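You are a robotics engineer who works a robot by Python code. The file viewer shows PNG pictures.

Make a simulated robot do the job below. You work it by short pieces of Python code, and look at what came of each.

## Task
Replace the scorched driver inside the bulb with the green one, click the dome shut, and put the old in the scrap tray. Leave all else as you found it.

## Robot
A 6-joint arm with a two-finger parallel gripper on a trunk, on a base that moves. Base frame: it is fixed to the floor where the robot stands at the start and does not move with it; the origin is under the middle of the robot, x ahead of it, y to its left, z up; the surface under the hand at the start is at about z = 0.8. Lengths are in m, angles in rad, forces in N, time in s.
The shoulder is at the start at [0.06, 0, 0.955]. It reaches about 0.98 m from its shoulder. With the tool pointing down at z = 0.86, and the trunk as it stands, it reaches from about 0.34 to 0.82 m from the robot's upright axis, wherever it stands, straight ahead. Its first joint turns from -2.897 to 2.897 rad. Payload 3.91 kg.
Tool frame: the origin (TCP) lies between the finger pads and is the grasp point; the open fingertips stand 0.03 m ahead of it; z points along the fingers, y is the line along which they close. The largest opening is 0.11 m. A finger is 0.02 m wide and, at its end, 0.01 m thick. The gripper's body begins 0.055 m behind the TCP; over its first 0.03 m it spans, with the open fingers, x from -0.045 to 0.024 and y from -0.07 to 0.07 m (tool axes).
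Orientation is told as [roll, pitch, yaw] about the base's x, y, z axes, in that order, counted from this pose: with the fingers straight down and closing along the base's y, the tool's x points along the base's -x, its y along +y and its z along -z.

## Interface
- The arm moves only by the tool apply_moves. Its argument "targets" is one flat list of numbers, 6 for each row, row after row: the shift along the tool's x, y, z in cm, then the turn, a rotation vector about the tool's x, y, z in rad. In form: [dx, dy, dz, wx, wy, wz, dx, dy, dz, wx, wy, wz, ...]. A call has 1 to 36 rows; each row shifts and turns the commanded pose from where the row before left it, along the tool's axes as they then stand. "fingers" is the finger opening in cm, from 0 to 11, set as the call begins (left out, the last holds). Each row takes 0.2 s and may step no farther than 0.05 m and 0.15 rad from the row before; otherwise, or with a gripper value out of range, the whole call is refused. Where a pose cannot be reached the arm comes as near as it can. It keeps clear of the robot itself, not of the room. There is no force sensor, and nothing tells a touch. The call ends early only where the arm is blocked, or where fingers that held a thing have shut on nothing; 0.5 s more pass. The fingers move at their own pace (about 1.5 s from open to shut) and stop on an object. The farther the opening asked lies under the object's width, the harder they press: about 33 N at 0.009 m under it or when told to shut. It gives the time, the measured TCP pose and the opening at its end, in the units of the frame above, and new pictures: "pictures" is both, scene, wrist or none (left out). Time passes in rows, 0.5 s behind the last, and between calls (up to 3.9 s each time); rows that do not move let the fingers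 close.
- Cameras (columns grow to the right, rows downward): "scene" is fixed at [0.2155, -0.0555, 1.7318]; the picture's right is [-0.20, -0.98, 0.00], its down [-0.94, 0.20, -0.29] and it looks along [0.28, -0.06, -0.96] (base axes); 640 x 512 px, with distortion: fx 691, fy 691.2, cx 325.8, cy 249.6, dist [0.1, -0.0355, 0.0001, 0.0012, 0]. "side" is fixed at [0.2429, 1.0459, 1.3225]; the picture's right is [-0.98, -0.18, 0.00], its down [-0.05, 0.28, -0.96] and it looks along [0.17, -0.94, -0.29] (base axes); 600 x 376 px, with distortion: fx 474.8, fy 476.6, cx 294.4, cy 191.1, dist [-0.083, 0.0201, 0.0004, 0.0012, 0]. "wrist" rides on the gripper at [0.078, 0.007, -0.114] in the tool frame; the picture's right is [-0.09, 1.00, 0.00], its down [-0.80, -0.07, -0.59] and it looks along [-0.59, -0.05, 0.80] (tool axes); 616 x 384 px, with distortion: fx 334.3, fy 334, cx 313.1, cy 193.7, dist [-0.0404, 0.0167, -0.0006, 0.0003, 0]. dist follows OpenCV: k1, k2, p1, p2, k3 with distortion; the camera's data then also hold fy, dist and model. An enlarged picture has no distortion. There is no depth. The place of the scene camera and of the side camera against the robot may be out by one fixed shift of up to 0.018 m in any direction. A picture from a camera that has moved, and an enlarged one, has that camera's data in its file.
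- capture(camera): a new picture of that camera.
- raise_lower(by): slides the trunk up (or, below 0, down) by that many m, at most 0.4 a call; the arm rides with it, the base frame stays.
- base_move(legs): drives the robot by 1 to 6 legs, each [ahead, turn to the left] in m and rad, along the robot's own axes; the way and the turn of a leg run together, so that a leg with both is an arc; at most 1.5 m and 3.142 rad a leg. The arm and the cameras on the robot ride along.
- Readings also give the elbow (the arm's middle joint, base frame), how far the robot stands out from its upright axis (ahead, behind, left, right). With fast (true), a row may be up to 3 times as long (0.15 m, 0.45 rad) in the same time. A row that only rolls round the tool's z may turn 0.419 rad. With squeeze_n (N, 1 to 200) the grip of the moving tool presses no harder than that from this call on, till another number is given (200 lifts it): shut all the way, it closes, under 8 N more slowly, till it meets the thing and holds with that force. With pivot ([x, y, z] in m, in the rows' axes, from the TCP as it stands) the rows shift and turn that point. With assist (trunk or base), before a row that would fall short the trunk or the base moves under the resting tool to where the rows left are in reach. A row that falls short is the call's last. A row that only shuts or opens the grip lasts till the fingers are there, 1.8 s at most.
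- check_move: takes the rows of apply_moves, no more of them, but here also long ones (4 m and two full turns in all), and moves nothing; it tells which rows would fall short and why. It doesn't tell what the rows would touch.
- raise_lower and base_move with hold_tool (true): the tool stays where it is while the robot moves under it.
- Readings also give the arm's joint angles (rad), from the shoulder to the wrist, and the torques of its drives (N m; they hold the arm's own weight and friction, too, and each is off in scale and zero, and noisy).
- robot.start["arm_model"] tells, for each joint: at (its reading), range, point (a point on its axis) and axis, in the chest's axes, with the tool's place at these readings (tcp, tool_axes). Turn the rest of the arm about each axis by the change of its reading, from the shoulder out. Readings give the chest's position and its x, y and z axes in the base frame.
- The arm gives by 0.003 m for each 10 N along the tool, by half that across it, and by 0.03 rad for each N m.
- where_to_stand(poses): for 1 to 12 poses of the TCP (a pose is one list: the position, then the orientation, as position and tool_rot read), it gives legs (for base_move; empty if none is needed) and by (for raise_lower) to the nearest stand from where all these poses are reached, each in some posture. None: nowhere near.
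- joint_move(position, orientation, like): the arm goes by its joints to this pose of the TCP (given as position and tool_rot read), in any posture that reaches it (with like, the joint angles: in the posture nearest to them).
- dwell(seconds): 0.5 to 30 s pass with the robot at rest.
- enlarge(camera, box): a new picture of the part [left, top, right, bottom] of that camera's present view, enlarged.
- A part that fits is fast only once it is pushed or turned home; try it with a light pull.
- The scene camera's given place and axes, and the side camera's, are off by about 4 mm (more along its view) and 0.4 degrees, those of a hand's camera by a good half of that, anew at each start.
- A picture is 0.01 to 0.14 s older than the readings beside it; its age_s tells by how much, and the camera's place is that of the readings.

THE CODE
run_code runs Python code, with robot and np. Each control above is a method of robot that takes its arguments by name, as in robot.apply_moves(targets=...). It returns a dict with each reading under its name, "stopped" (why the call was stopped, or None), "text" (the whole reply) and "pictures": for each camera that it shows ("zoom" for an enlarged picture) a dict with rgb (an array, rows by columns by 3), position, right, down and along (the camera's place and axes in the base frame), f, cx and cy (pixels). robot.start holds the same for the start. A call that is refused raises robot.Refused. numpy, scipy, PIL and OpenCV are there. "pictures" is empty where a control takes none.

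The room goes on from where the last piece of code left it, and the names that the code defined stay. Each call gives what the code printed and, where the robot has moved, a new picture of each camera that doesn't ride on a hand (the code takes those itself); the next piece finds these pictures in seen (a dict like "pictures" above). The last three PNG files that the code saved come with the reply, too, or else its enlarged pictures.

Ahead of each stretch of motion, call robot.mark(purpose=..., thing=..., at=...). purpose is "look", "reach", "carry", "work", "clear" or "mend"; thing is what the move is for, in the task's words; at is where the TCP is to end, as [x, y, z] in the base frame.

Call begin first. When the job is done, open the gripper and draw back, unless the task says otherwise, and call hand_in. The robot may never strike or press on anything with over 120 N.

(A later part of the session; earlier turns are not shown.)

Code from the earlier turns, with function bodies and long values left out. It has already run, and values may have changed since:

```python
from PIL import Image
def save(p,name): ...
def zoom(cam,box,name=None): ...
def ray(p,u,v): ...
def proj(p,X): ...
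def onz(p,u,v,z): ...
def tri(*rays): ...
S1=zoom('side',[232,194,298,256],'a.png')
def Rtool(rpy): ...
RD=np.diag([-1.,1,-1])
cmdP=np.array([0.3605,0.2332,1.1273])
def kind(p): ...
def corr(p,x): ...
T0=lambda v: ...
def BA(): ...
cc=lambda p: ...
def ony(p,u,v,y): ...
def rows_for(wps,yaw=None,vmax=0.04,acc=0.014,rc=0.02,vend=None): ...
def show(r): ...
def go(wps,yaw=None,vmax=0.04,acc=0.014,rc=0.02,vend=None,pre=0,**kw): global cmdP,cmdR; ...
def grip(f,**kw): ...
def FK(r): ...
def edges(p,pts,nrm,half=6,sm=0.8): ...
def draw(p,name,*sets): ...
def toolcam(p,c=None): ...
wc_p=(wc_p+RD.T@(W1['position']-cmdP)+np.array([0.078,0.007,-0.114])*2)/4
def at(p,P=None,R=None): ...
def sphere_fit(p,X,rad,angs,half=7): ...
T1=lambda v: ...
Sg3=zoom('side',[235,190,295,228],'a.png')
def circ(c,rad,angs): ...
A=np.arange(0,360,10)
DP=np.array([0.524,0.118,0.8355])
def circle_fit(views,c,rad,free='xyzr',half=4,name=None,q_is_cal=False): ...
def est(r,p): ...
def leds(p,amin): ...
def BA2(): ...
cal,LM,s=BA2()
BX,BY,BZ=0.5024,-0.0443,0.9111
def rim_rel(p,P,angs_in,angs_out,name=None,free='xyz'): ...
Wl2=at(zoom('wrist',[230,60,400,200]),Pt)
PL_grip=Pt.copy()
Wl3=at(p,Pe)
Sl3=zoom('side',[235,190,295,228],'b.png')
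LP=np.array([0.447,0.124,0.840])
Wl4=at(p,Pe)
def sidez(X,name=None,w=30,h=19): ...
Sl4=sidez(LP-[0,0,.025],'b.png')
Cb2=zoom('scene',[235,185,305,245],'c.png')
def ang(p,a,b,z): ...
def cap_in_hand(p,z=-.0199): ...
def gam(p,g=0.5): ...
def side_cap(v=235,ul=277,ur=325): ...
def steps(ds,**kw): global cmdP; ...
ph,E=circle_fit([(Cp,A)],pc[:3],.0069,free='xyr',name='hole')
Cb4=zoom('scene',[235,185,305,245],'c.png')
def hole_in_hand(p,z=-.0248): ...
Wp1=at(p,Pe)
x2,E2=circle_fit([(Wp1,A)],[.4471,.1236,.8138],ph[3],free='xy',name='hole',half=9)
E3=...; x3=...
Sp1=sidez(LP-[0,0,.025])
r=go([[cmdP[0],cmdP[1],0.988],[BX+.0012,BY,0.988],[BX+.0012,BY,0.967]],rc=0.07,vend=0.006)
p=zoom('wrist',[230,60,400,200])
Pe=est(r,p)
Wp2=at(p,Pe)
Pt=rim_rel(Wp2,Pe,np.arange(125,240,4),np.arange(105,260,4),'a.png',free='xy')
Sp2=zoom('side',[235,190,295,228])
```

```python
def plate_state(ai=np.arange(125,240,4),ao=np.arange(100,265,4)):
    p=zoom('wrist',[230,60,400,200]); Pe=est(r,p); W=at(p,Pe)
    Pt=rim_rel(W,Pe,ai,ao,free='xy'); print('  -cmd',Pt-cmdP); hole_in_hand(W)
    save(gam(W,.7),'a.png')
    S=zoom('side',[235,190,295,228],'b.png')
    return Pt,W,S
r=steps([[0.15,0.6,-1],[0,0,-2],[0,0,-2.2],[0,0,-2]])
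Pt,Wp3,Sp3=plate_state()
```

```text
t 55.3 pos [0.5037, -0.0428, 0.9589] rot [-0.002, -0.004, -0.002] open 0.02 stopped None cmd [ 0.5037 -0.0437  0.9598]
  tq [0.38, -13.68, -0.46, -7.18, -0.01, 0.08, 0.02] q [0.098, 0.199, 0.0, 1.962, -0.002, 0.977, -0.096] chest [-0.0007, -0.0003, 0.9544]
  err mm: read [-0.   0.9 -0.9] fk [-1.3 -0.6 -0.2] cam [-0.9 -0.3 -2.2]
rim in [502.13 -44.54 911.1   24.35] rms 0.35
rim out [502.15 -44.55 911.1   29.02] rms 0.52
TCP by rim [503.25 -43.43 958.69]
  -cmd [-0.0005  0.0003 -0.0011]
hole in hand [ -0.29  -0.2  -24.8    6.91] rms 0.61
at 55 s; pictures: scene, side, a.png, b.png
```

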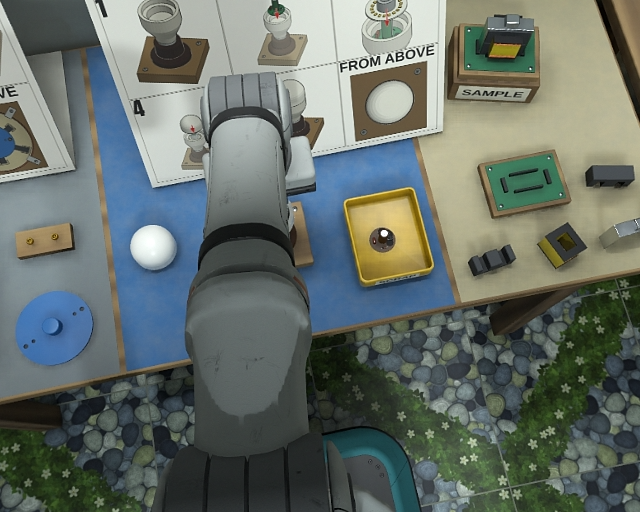

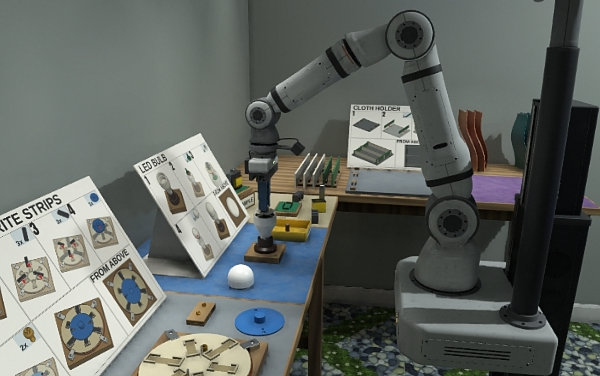

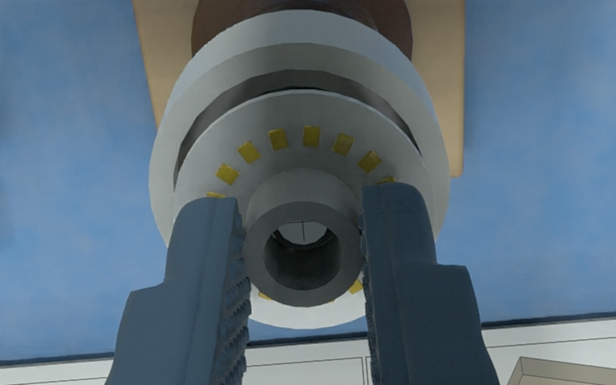

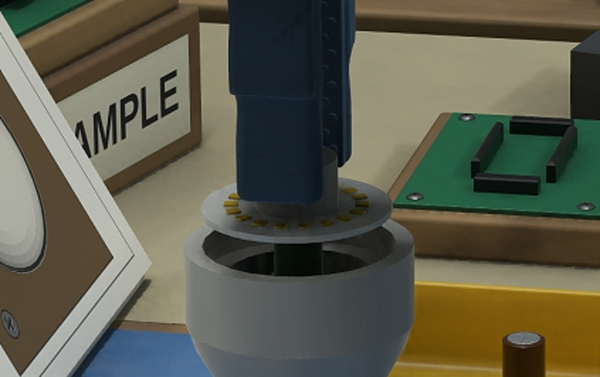

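```python
print('reference'); a=rim_rel(Wl2,PL_grip,np.arange(125,240,4),np.arange(100,265,4),free='xy'); print(a+hole_in_hand(Wl3))
r=steps([[-0.3,-0.35,-1.8],[-0.2,-0.25,-2.4],[0,0,-1.8]])
Pt,Wp4,Sp4=plate_state()
def side_ellipse(S,c,rad,name):
    return circle_fit([(S,np.r_[np.arange(-5,55,3),np.arange(150,215,3)])],c,rad,free='xz',name=name,half=4)
side_ellipse(Sp4,Pt+[-.0003,-.0002,-.0386],.02404,'plate side');
```

```text
reference
rim in [502.   -44.19 911.1   24.35] rms 0.35
rim out [502.   -44.21 911.1   29.02] rms 0.45
TCP by rim [502.57 -44.32 942.5 ]
hole in hand [  0.3   -0.12 -24.8    6.91] rms 0.47
[ 0.5029 -0.0444  0.9177]
t 56.2 pos [0.5019, -0.0435, 0.9529] rot [-0.002, -0.004, -0.002] open 0.02 stopped None cmd [ 0.5032 -0.0443  0.9538]
  tq [0.47, -13.52, -0.07, -6.52, -0.04, -0.05, -0.05] q [0.098, 0.206, 0.0, 1.974, -0.002, 0.96, -0.096] chest [-0.0008, -0.0002, 0.9544]
  err mm: read [-1.3  0.8 -0.9] fk [-2.   0.2 -1.2] cam [-0.8  1.8 -2.1]
rim in [502.43 -43.66 911.1   24.35] rms 0.19
rim out [501.66 -44.36 911.1   29.02] rms 0.45
TCP by rim [502.22 -43.66 952.4 ]
  -cmd [-0.001   0.0006 -0.0014]
hole in hand [ -0.31  -0.19 -24.8    6.91] rms 0.49
plate side [502.54 -43.86 913.24  24.04] rms 0.94
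at 56 s; pictures: scene, side, a.png, b.png
```

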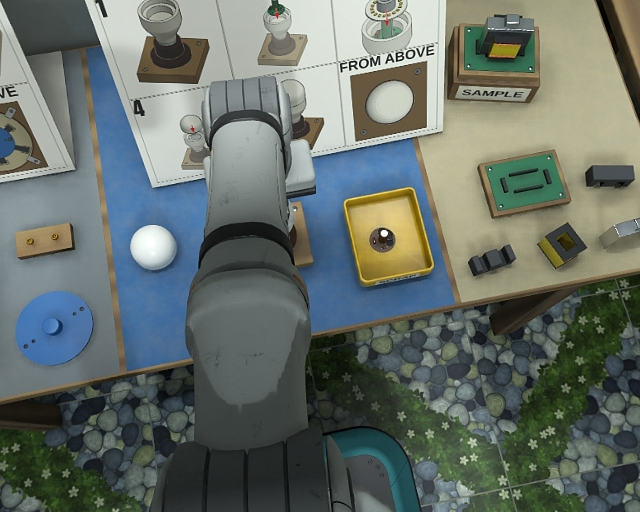

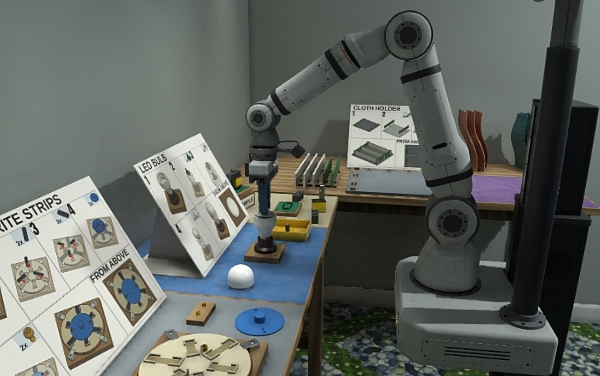

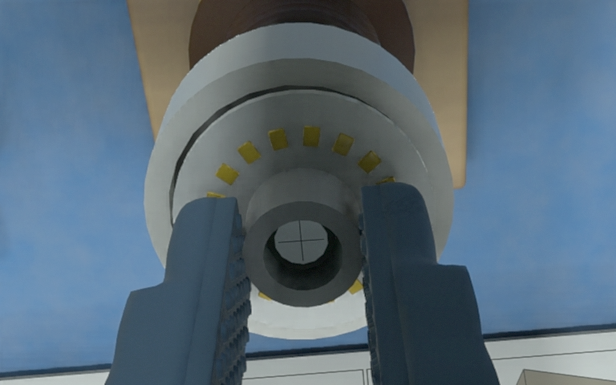

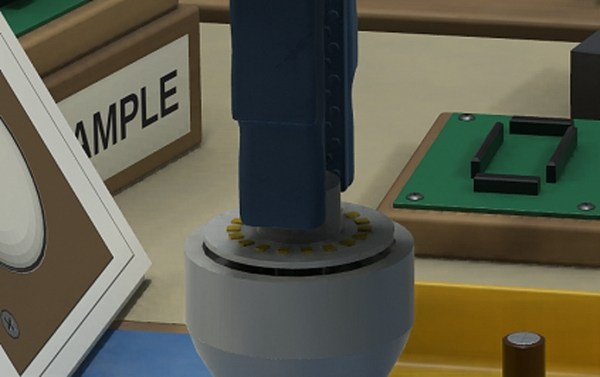

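```python
def plate_state2():
    p=zoom('wrist',[230,60,400,200]); Pe=est(r,p); W=at(p,Pe)
    x,E=circle_fit([(W,np.arange(90,275,4))],[BX,BY,BZ],.02902,free='xy',name='rim out',half=6)
    Pt=Pe+[BX,BY,BZ]-x[:3]; h=hole_in_hand(W); print('TCP',Pt*1e3,'-cmd',(Pt-cmdP)*1e3,'plate',(Pt+h)*1e3)
    save(gam(W,.7),'a.png'); S=zoom('side',[235,190,295,228],'b.png'); return Pt,W,S
r=steps([[0.2,-0.9,-0.5]])
Pt,Wp5,Sp5=plate_state2()
side_ellipse(Sp5,Pt+[-.0003,-.0002,-.0386],.02404,'plate side');
circle_fit([(Sg3,A)],[BX,BY,BZ],.02435,free='xz',name='rim side ref');
```

```text
t 56.4 pos [0.502, -0.0437, 0.9528] rot [-0.002, -0.004, -0.002] open 0.02 stopped None cmd [ 0.5034 -0.0452  0.9533]
  tq [0.21, -13.95, -0.42, -7.06, 0.01, -0.03, -0.06] q [0.098, 0.206, 0.0, 1.974, -0.002, 0.958, -0.096] chest [-0.0008, -0.0003, 0.9544]
  err mm: read [-1.4  1.5 -0.5] fk [-1.8  1.  -0.7] cam [-0.9  2.5 -1.7]
rim out [501.86 -44.44 911.1   29.02] rms 0.41
hole in hand [ -0.31  -0.18 -24.8    6.91] rms 0.49
TCP [502.5976 -43.3775 952.3331] -cmd [-0.8524  1.8225 -0.9669] plate [502.2894 -43.5554 927.5331]
plate side [502.46 -43.58 913.22  24.04] rms 0.84
rim side ref [502.72 -44.3  911.06  24.35] rms 0.54
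at 56 s; pictures: scene, side, a.png, b.png
```

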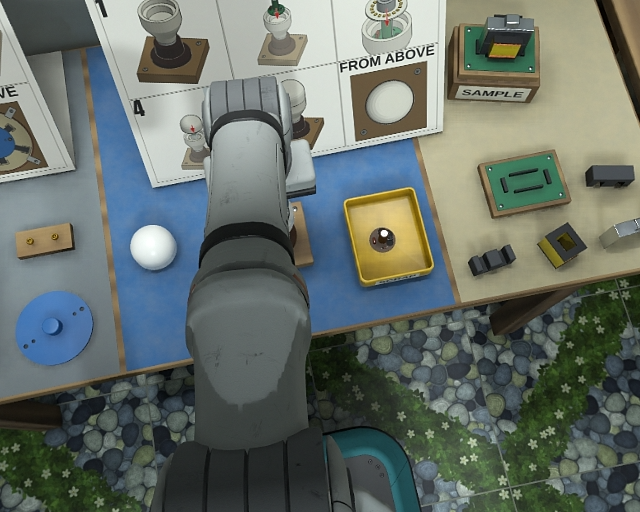

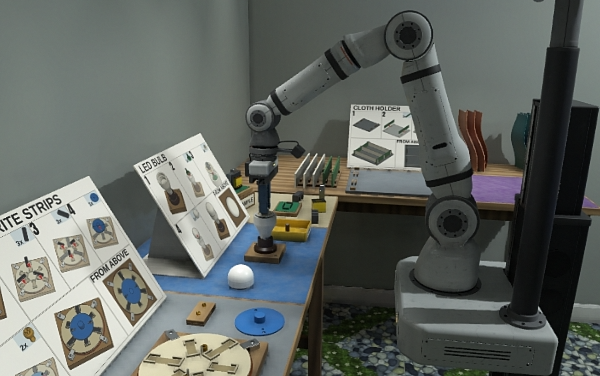

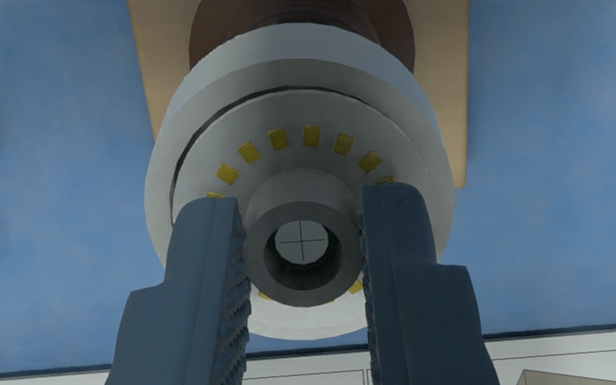

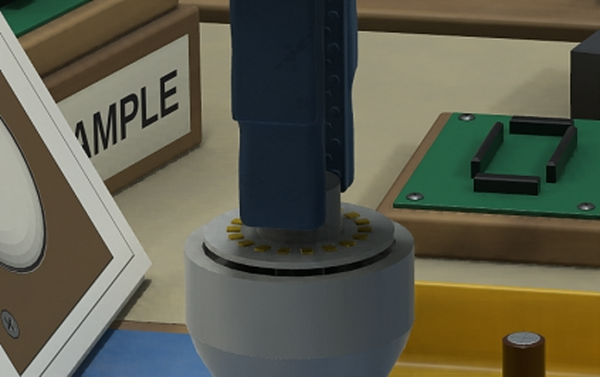

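```python
print(robot.capture(camera='wrist')['text'])
Pt,Wp5,Sp5=plate_state2()
side_ellipse(Sp5,Pt+[-.0003,-.0002,-.0386],.02404,'plate side');
```

```text
taken
  err mm: read [-1.4  1.5 -0.5] fk [-1.8  1.  -0.7] cam [-0.9  2.5 -1.7]
rim out [501.86 -44.44 911.1   29.02] rms 0.42
hole in hand [ -0.31  -0.18 -24.8    6.91] rms 0.5
TCP [502.595  -43.3731 952.3331] -cmd [-0.855   1.8269 -0.9669] plate [502.2861 -43.5579 927.5331]
plate side [502.46 -43.57 913.23  24.04] rms 0.89
at 56 s; pictures: a.png, b.png
```

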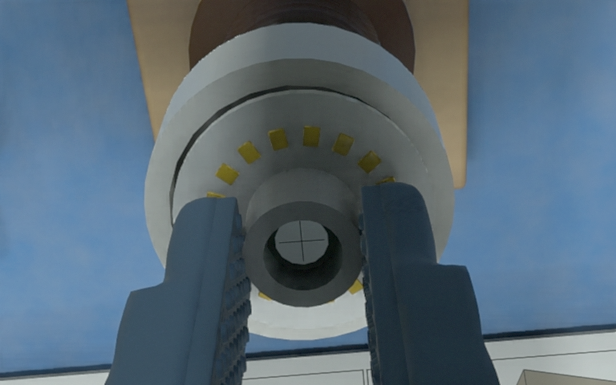

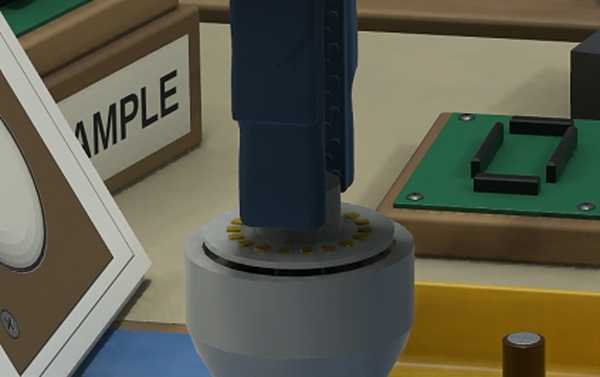

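```python
r=steps([[0.15,0,-0.2],[0,0,-0.1],[0,0,0]])
Pt,Wp5,Sp5=plate_state2()
side_ellipse(Sp5,Pt+[-.0003,-.0002,-.0386],.02404,'plate side');
```

```text
t 57.1 pos [0.5023, -0.0459, 0.9514] rot [-0.002, -0.004, -0.002] open 0.02 stopped None cmd [ 0.5036 -0.0452  0.953 ]
  tq [0.31, -14.05, -0.41, -7.1, -0.04, 0.02, -0.03] q [0.101, 0.208, 0.0, 1.976, -0.002, 0.956, -0.099] chest [-0.0008, -0.0003, 0.9544]
  err mm: read [-1.3 -0.7 -1.6] fk [-2.4 -0.3 -2. ] cam [-0.3  0.8 -1.9]
rim out [502.2  -44.9  911.1   29.02] rms 0.44
hole in hand [ -0.29  -0.18 -24.8    6.91] rms 0.53
TCP [502.4573 -44.6834 951.1702] -cmd [-1.1427  0.5166 -1.8298] plate [502.1706 -44.861  926.3702]
plate side [502.38 -44.88 911.9   24.04] rms 0.76
at 57 s; pictures: scene, side, a.png, b.png
```

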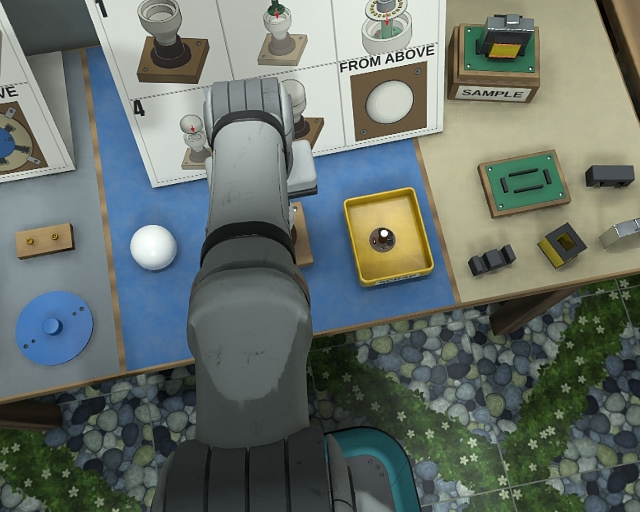

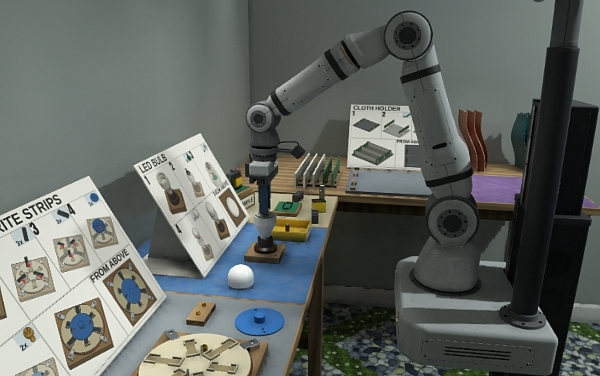

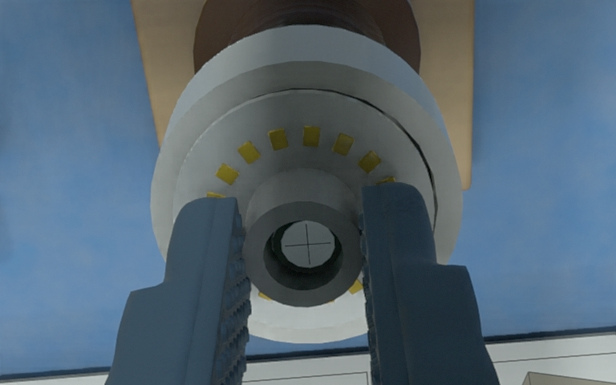

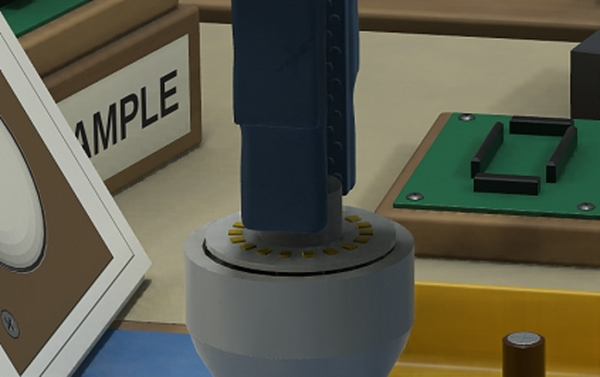

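```python
r=steps([[0.4,0.45,0.1],[0,0,-0.1],[0,0,-1.0],[0,0,-1.5]])
Pt,Wp5,Sp5=plate_state2()
```

```text
t 58.2 pos [0.5045, -0.0434, 0.9502] rot [-0.002, -0.002, -0.002] open 0.02 stopped None cmd [ 0.504  -0.0447  0.9505]
  tq [0.36, -13.94, -0.37, -6.92, -0.03, -0.09, -0.03] q [0.099, 0.213, 0.0, 1.974, -0.002, 0.953, -0.096] chest [-0.0007, -0.0002, 0.9544]
  err mm: read [ 0.5  1.3 -0.3] fk [-1.3  0.1 -1. ] cam [-0.4  2.1 -2.1]
rim out [502.14 -44.01 911.1   29.02] rms 0.41
hole in hand [ -0.29  -0.19 -24.8    6.91] rms 0.53
TCP [503.8699 -43.8518 949.3467] -cmd [-0.1301  0.8982 -1.1533] plate [503.5816 -44.0392 924.5467]
at 58 s; pictures: scene, side, a.png, b.png
```

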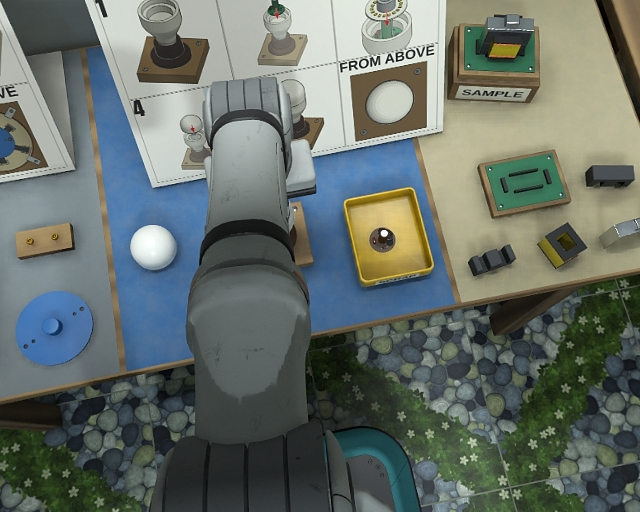

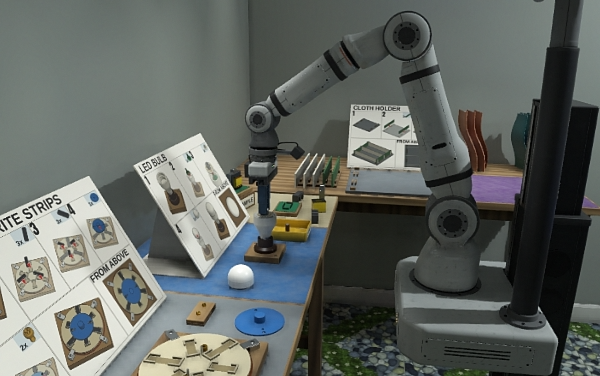

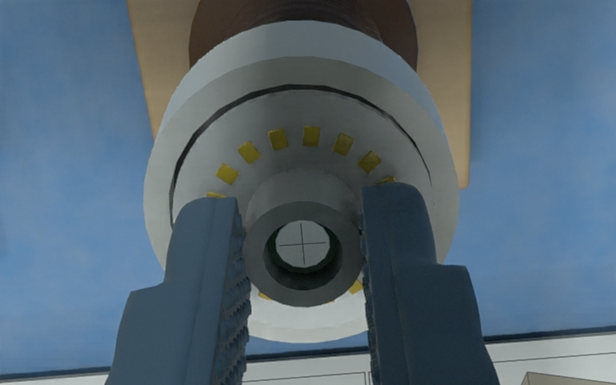

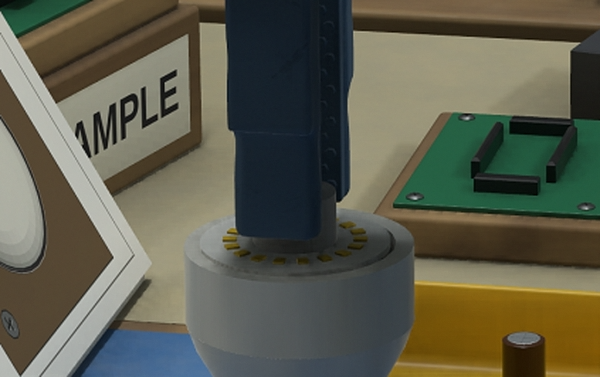

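```python
p=zoom('side',[250,206,280,225]); save(gam(p,.8),'a.png')
im=p['rgb'].astype(float); im=np.clip((im-50)*3,0,255).astype(np.uint8); Image.fromarray(im).resize((1200,754),Image.BICUBIC).save('a.png')
```

```text
at 58 s; pictures: a.png
```

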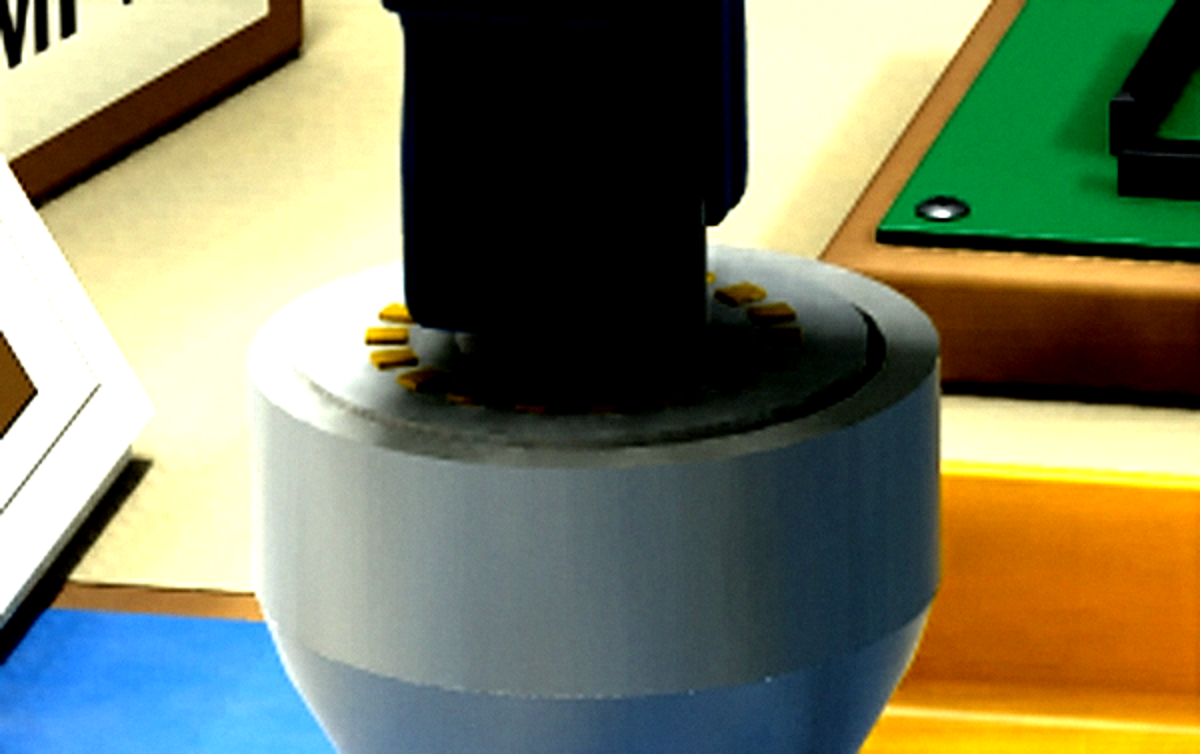

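```python
robot.mark(purpose='work',thing='LED plate',at=[0.503,BY,0.9425])
r=steps([[-0.8,-0.3,-0.2],[0,0,-1.2],[0,0,-2.4],[0,0,-2.6],[0,0,-2.0],[0,0,-1.2]])
Pt,Wp6,Sp6=plate_state2()
Image.fromarray(np.vstack([gam(Wl2,.7)['rgb'],gam(Wp6,.7)['rgb']])).save('a.png')
```

```text
t 59.5 pos [0.5045, -0.043, 0.943] rot [-0.002, -0.006, -0.002] open 0.02 stopped None cmd [ 0.5032 -0.045   0.9409]
  tq [1.11, -9.95, -0.22, -4.68, -0.48, -0.17, 0.04] q [0.099, 0.222, 0.0, 1.984, 0.0, 0.93, -0.098] chest [-0.0011, 0.0, 0.9546]
  err mm: read [1.3 2.1 2.1] fk [-0.1  0.9  1.8] cam [-1.7  2.8  1.4]
rim out [502.16 -43.59 911.1   29.02] rms 0.49
hole in hand [ -0.25  -0.23 -24.8    6.91] rms 1.07
TCP [503.266  -43.8491 942.6583] -cmd [0.066  1.2009 1.7583] plate [503.0115 -44.0788 917.8583]
at 60 s; pictures: scene, side, b.png, a.png
```

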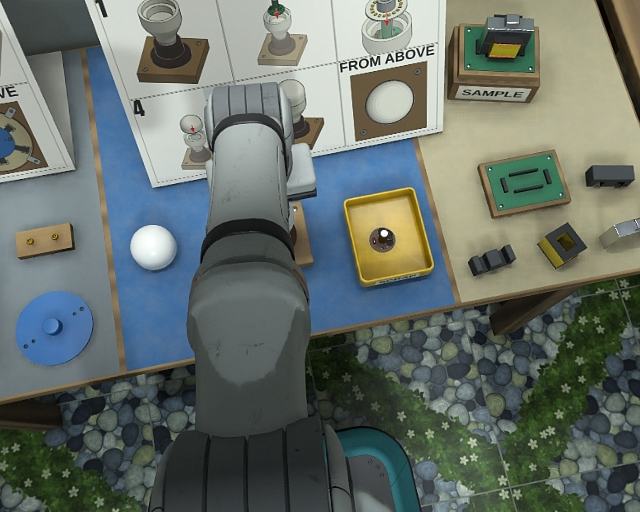

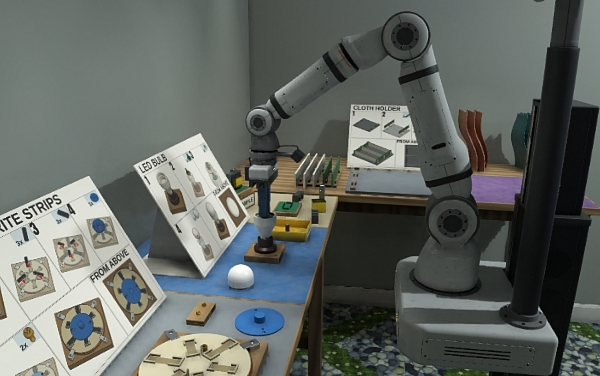

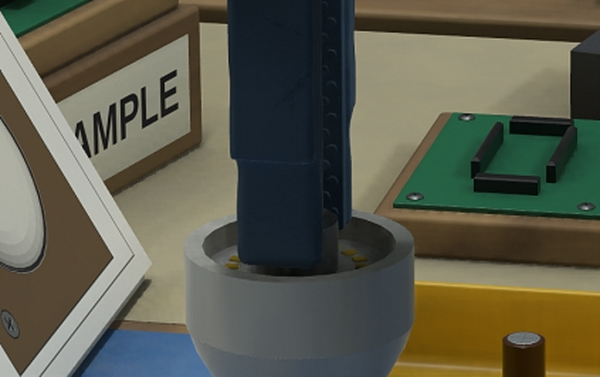

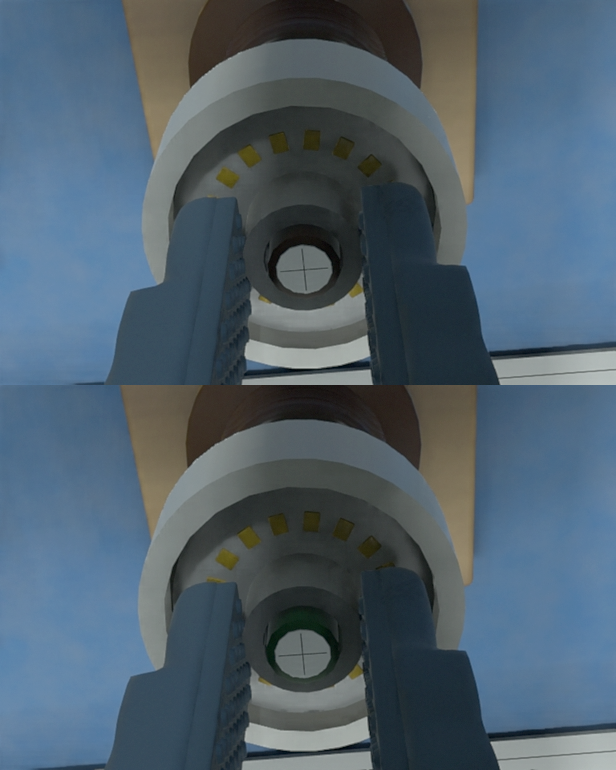

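```python
robot.mark(purpose='clear',thing='LED plate',at=[0.503,BY,0.975])
r=steps([[0,0.6,2.2],[0,0,1.2]])
assert r['position'][2]>0.9415 and r['joint torques'][1]<-12.3
r=go([cmdP+[0,0,0.031]],pre=1,fingers=3.0,acc=0.01,vend=0.02)
p=zoom('wrist',[230,30,400,170],'a.png'); Pe=est(r,p)
Sq=zoom('side',[235,190,295,228]); Image.fromarray(np.vstack([Sg3['rgb'][130:330],Sq['rgb'][130:330]])).resize((1200,800),Image.BICUBIC).save('b.png')
```

```text
t 60.2 pos [0.5038, -0.0441, 0.9434] rot [-0.002, -0.004, -0.002] open 0.02 stopped None cmd [ 0.5032 -0.0444  0.9443]
  tq [0.26, -14.1, 0.03, -7.08, -0.03, 0.04, -0.04] q [0.099, 0.22, 0.0, 1.983, -0.002, 0.935, -0.098] chest [-0.0008, -0.0003, 0.9543]
t 61.8 pos [0.501, -0.0443, 0.9748] rot [-0.002, -0.004, -0.002] open 0.0298 stopped None cmd [ 0.5032 -0.0444  0.9753]
  tq [0.31, -12.98, -0.27, -7.07, -0.03, -0.02, 0.01] q [0.099, 0.176, 0.0, 1.944, -0.002, 1.018, -0.096] chest [-0.0009, -0.0003, 0.9544]
  err mm: read [-2.2  0.1 -0.5] fk [-3.  -0.1  0.6] cam [-2.5  1.8 -0.4]
at 62 s; pictures: scene, side, a.png, b.png
```

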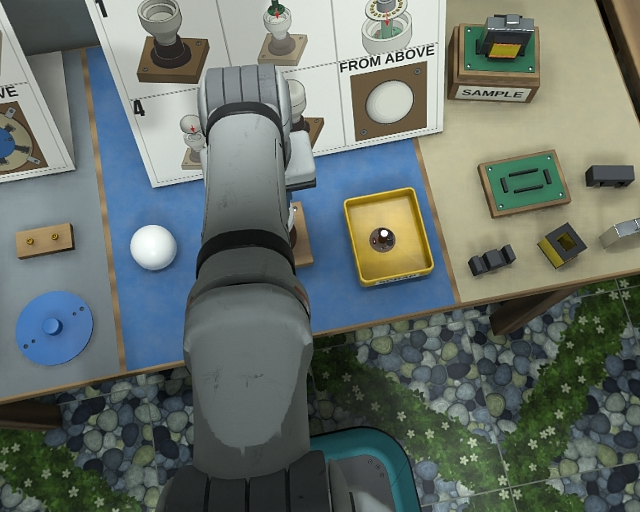

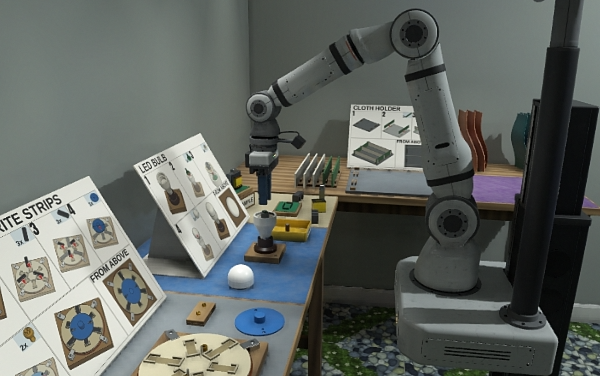

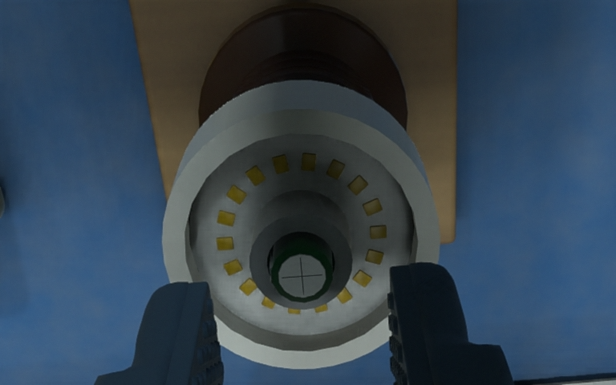

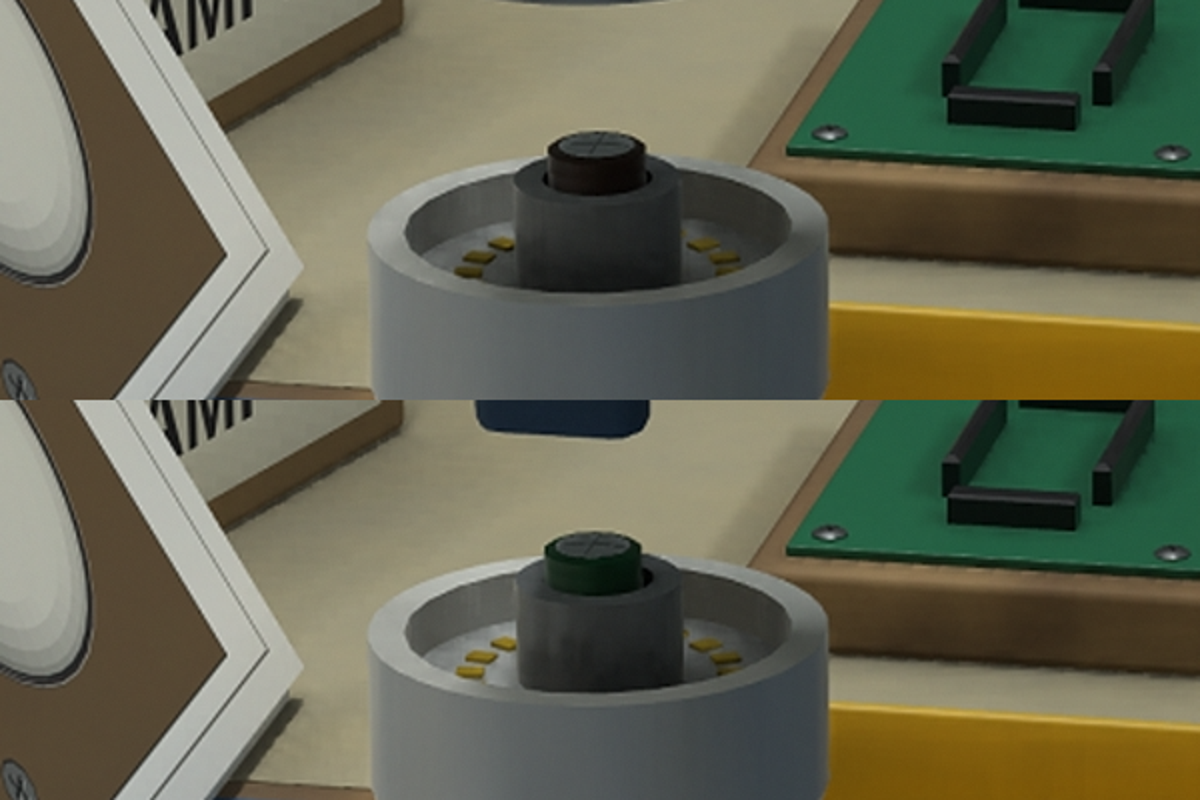

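```python
Cd=zoom('scene',[115,215,195,280]); Sd=sidez(DP-[0,0,.015])
X=np.array([0.5225,0.119,0.8175])
for i in range(2):
    ca,_=sphere_fit(Cd,X,.029,np.arange(150,300,4),half=12); cb_,_=sphere_fit(Sd,X,.029,np.arange(185,356,4),half=12)
    X,e=tri(ray(cc(Cd),*ca),ray(cc(Sd),*cb_)); print(X,e)
Xdome=X.copy()
DG=np.array([X[0],X[1]-.0005,X[2]-0.0118+0.0025+0.03]); print(DG)
robot.mark(purpose='reach',thing='dome',at=DG.tolist())
r=go([[DG[0],DG[1],0.972],DG+[0,0,.005]],rc=0.07,vend=0.007,fingers=7.6)
p=zoom('wrist',[180,40,450,250]); Pe=est(r,p); Wd2=at(p,Pe)
cD,E=sphere_fit(Wd2,X,.029,np.arange(15,166,4),half=12); Xw=onz(cc(Wd2),*cD,X[2]); print(Xw,Xw-Pe)
draw(Wd2,'a.png',E); sidez(DP-[0,0,.02],'b.png')
Cb5=zoom('scene',[235,185,305,245],'c.png')
```

```text
rms 0.20551131786562324 radius 0.02908556591830282
rms 0.4328045087428267 radius 0.02943958972962007
[0.5218 0.1191 0.8171] [np.float64(0.0001671159109084319), np.float64(0.00016711591090839823)]
rms 0.20545164711302716 radius 0.02909053527307373
rms 0.43283450245424454 radius 0.02943753696801054
[0.5218 0.1191 0.8171] [np.float64(0.00016708992131968516), np.float64(0.00016708992131924958)]
[0.5218 0.1186 0.8378]
t 64.4 pos [0.5219, 0.1171, 0.8424] rot [-0.002, -0.004, -0.002] open 0.0757 stopped None cmd [0.5218 0.1186 0.8428]
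  tq [0.21, -17.12, -0.37, -5.83, 0.0, -0.02, -0.04] q [-0.25, 0.44, 0.0, 1.984, -0.003, 0.716, 0.255] chest [-0.0008, -0.0003, 0.9544]
  err mm: read [ 0.1 -1.5 -0.4] fk [-0.6 -1.4 -1.4] cam [-0.5  0.6 -1.5]
rms 0.5186469706837261 radius 0.029326406380158685
[0.5208 0.1182 0.8171] [-0.0006  0.0004 -0.0246]
at 64 s; pictures: scene, side, a.png, b.png, c.png
```

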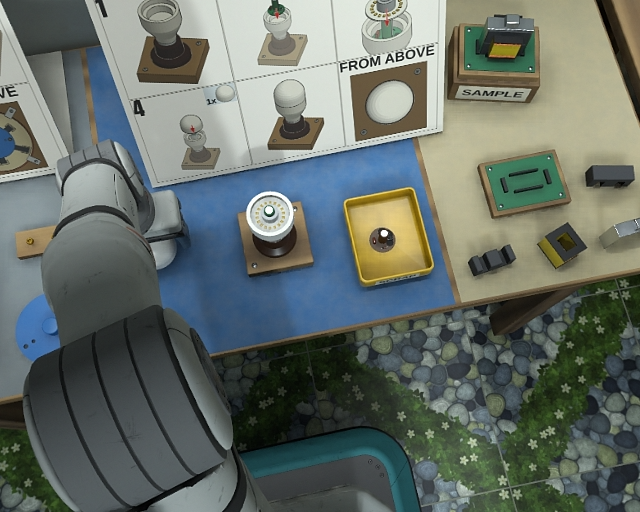

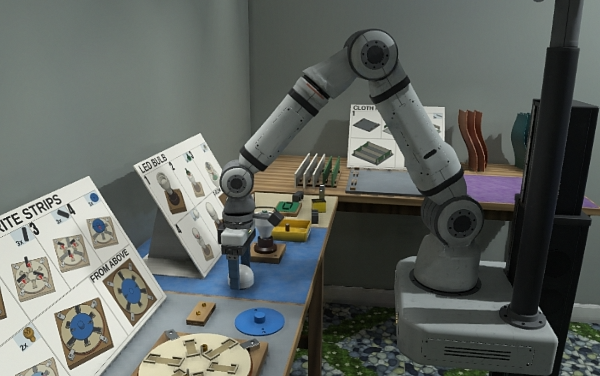

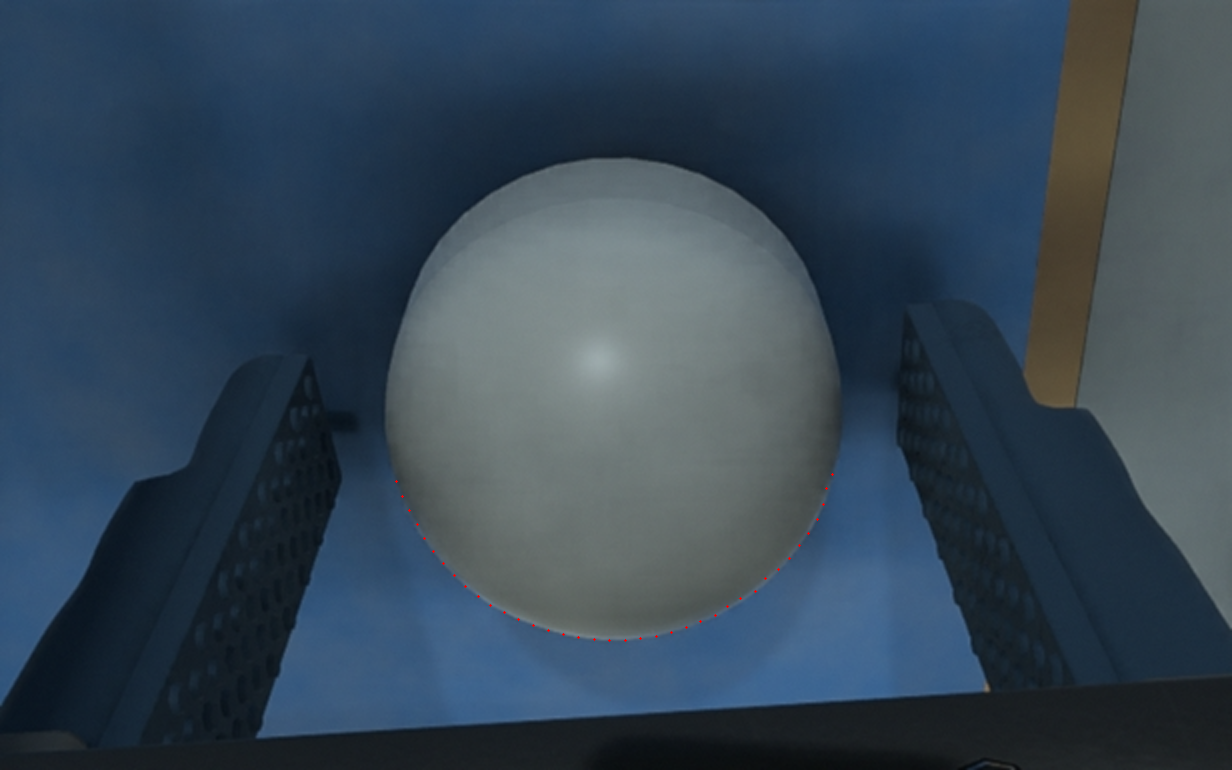

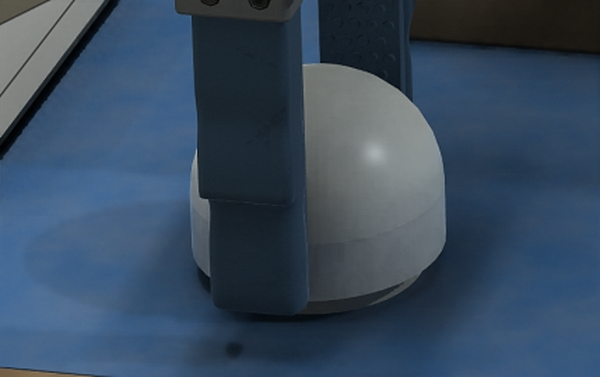

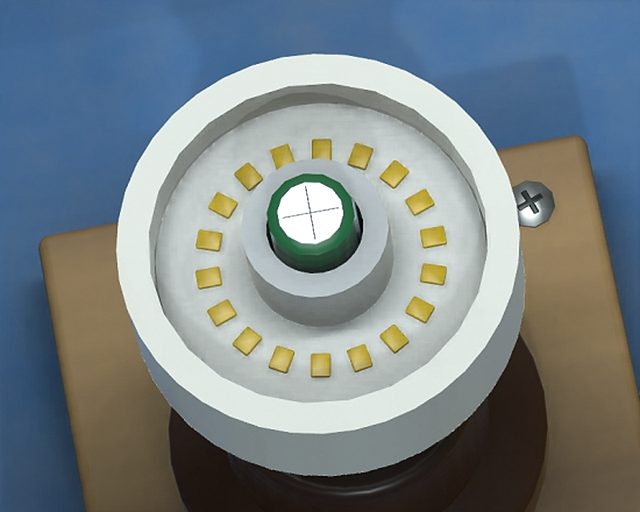

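```python
r=go([cmdP+[-0.0005,0.0005,-0.0042]],acc=0.006,fingers=7.0)
r=grip(4.9)
assert 0.054<r['opening']<0.06
p=zoom('wrist',[180,40,450,250]); Pe=est(r,p); Wd3=at(p,Pe); dz_d=Xdome[2]-Pe[2]; print('dome centre below TCP',dz_d)
robot.mark(purpose='carry',thing='dome',at=[BX,BY,0.9435])
zh=0.9229-dz_d+0.006+0.0055
r=go([[cmdP[0],cmdP[1],0.99],[BX+.0007,BY,0.99],[BX+.0007,BY,zh]],rc=0.07,vend=0.006)
def dome_state(zc=None):
    p=zoom('wrist',[180,40,450,250]); Pe=est(r,p); W=at(p,Pe)
    cD,E=sphere_fit(W,Pe+[0,0,dz_d],.029,np.arange(25,156,4),half=8); Xs=onz(cc(W),*cD,Pe[2]+dz_d)
    xl,E2=circle_fit([(W,np.arange(135,228,3))],[BX,BY,.8915],.02902,free='xy',name='housing low edge',half=8)
    print('dome - housing (wrist)',(Xs-xl[:3])*1e3,'in hand',(Xs-Pe)*1e3)
    S=zoom('side',[235,190,295,228]); cS,E3=sphere_fit(S,Xs,.029,np.r_[np.arange(183,205,2),np.arange(305,358,2)],half=8)
    print('side',ony(cc(S),*cS,BY+Xs[1]-xl[1])*1e3)
    draw(gam(W,.7),'a.png',E,E2[0]); draw(S,'b.png',E3); return W,S
Wd4,Sd4=dome_state()
```

```text
t 65.4 pos [0.5214, 0.119, 0.8382] rot [-0.002, -0.002, -0.002] open 0.0696 stopped None cmd [0.5213 0.1191 0.8386]
  tq [0.35, -17.59, -0.45, -5.7, -0.05, -0.02, 0.02] q [-0.253, 0.445, 0.0, 1.986, -0.003, 0.709, 0.257] chest [-0.0008, -0.0003, 0.9544]
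t 66.2 pos [0.5201, 0.1185, 0.8382] rot [-0.002, -0.002, -0.002] open 0.0569 stopped None cmd [0.5213 0.1191 0.8386]
  tq [-0.15, -17.34, -0.21, -5.68, -0.04, -0.03, -0.03] q [-0.253, 0.443, 0.0, 1.988, -0.003, 0.707, 0.258] chest [-0.0008, -0.0003, 0.9544]
  err mm: read [-1.2 -0.6 -0.4] fk [-0.8 -0.6  0.3] cam [-1.7  1.  -0.4]
dome centre below TCP -0.021330033425536188
t 69.2 pos [0.5029, -0.043, 0.9542] rot [-0.002, -0.002, -0.002] open 0.0569 stopped None cmd [ 0.5031 -0.0443  0.9557]
  tq [1.07, -13.85, -0.27, -7.09, 0.03, -0.05, -0.05] q [0.098, 0.204, 0.0, 1.969, -0.002, 0.965, -0.094] chest [-0.0008, -0.0002, 0.9544]
  err mm: read [-0.2  1.3 -1.5] fk [-1.   0.2 -0.6] cam [-0.8  1.9 -2.7]
rms 1.378364501472928 radius 0.02977579442848664
housing low edge [501.54 -44.58 891.5   29.02] rms 0.13
dome - housing (wrist) [ 0.8224  0.9171 41.2935] in hand [ -0.0919  -0.466  -21.33  ]
rms 0.41576777760497796 radius 0.029221469231869357
side [503.9923 -43.3829 934.1889]
at 69 s; pictures: scene, side, a.png, b.png
```

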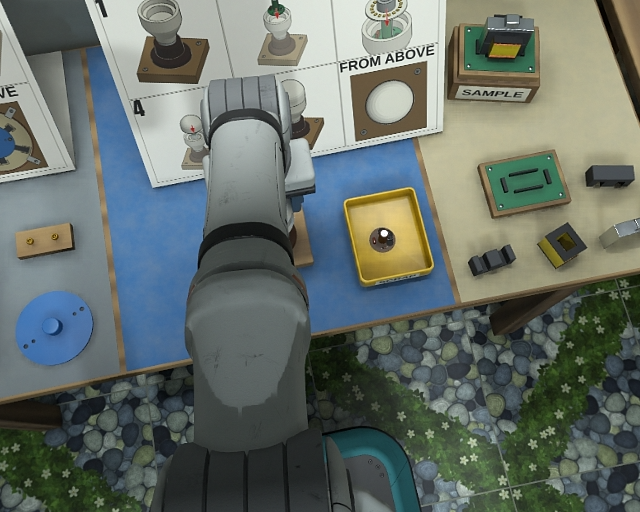

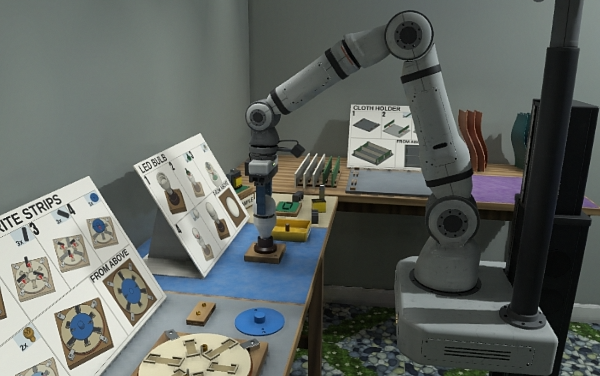

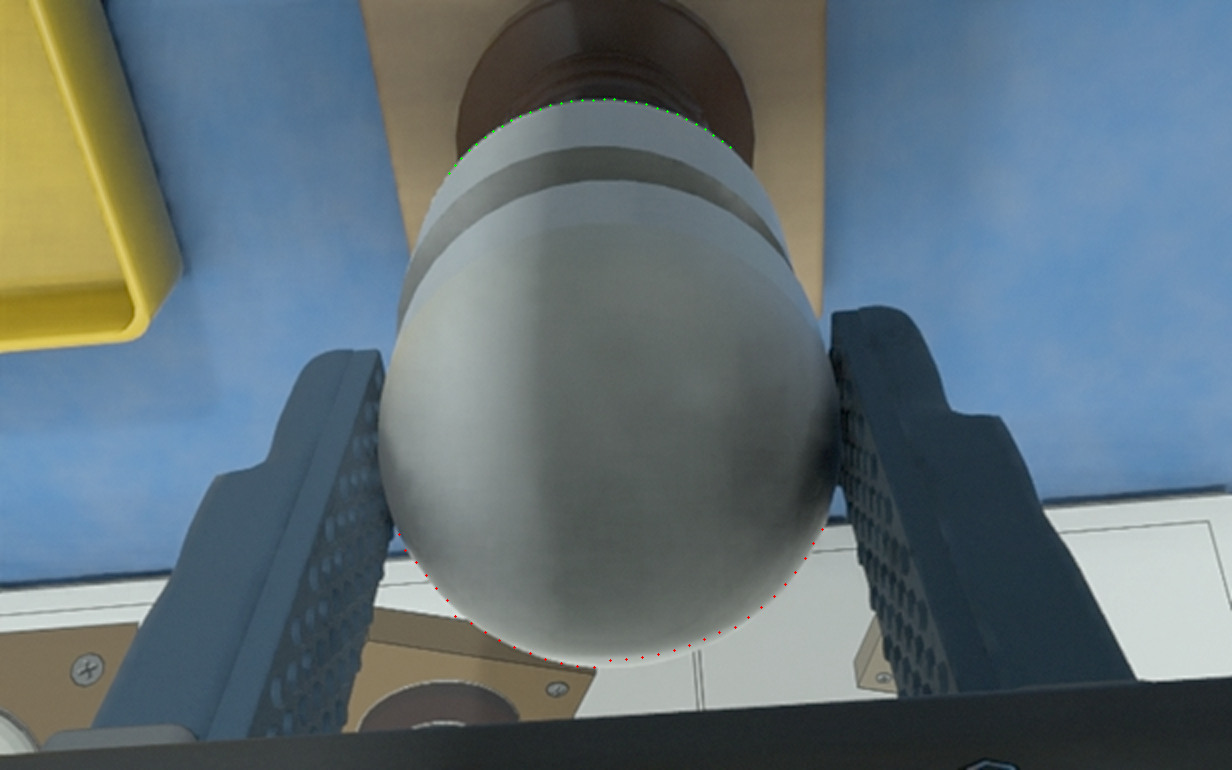

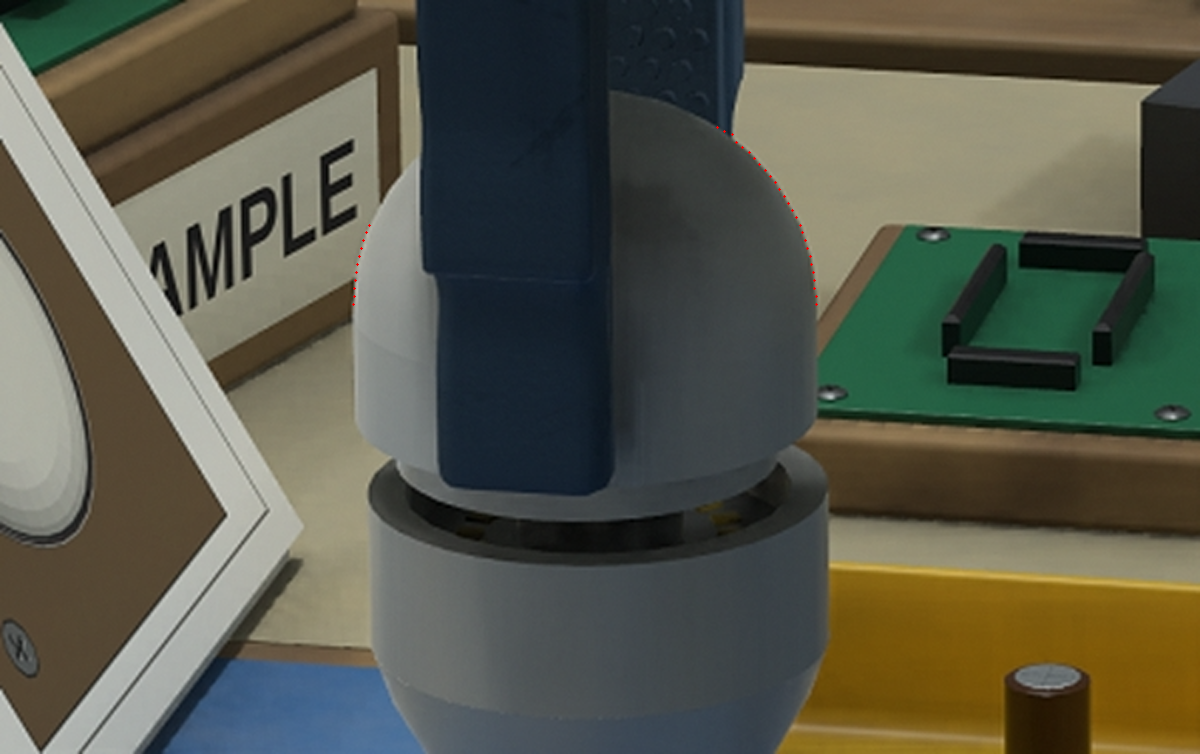

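```python
def dome_state():
    p=zoom('wrist',[180,40,450,250]); Pe=est(r,p); W=at(p,Pe)
    xl,E2=circle_fit([(W,np.arange(135,228,3))],[BX,BY,.8915],.02902,free='xy',name='housing low edge',half=8)
    xd,E=circle_fit([(Wd4,np.arange(130,232,3))],Pd4+[0,0,dz_d-.0118],.02902,free='xy',name='dome edge',half=5)
    Xs=Pe+xd[:3]-Pd4+[0,0,.0118]
    print('dome - housing (wrist)',(Xs-xl[:3])*1e3,'in hand',(Xs-Pe)*1e3)
    S=zoom('side',[235,190,295,228]); cS,E3=sphere_fit(S,Xs,.029,np.r_[np.arange(183,205,2),np.arange(305,358,2)],half=8)
    print('side',ony(cc(S),*cS,BY+Xs[1]-xl[1])*1e3)
    save(gam(W,.7),'a.png'); draw(S,'b.png',E3); return W,S
Pd4=Wd4['position']-RD@wc_p
cS,_=sphere_fit(S1,LM['dome'],.029,np.r_[np.arange(183,205,2),np.arange(305,358,2)]); print('ref',ony(cc(S1),*cS,BY)*1e3)
r=steps([[-0.6,-0.7,-1.0],[-0.4,-0.4,-1.5],[0,0,-1.0]])
Wd5,Sd5=dome_state()
```

```text
rms 0.3295941219106995 radius 0.029297275905318013
ref [502.987  -44.3    923.7859]
t 70.2 pos [0.5021, -0.0449, 0.951] rot [-0.002, -0.002, -0.002] open 0.0569 stopped None cmd [ 0.5021 -0.0454  0.9522]
  tq [0.04, -14.09, 0.05, -6.63, -0.02, -0.02, 0.06] q [0.099, 0.208, 0.0, 1.977, -0.002, 0.955, -0.096] chest [-0.0007, -0.0003, 0.9544]
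  err mm: read [ 0.   0.5 -1.2] fk [-0.9  0.8 -1.5] cam [-0.9  1.5 -2.6]
housing low edge [501.56 -44.85 891.5   29.02] rms 0.19
dome edge [502.98 -43.4  920.99  29.02] rms 0.1
dome - housing (wrist) [ 0.4546  0.2045 37.6321] in hand [  0.5214  -0.1999 -21.33  ]
rms 0.4340514046500373 radius 0.02921275388576732
side [503.038  -44.0955 930.3514]
at 70 s; pictures: scene, side, a.png, b.png
```

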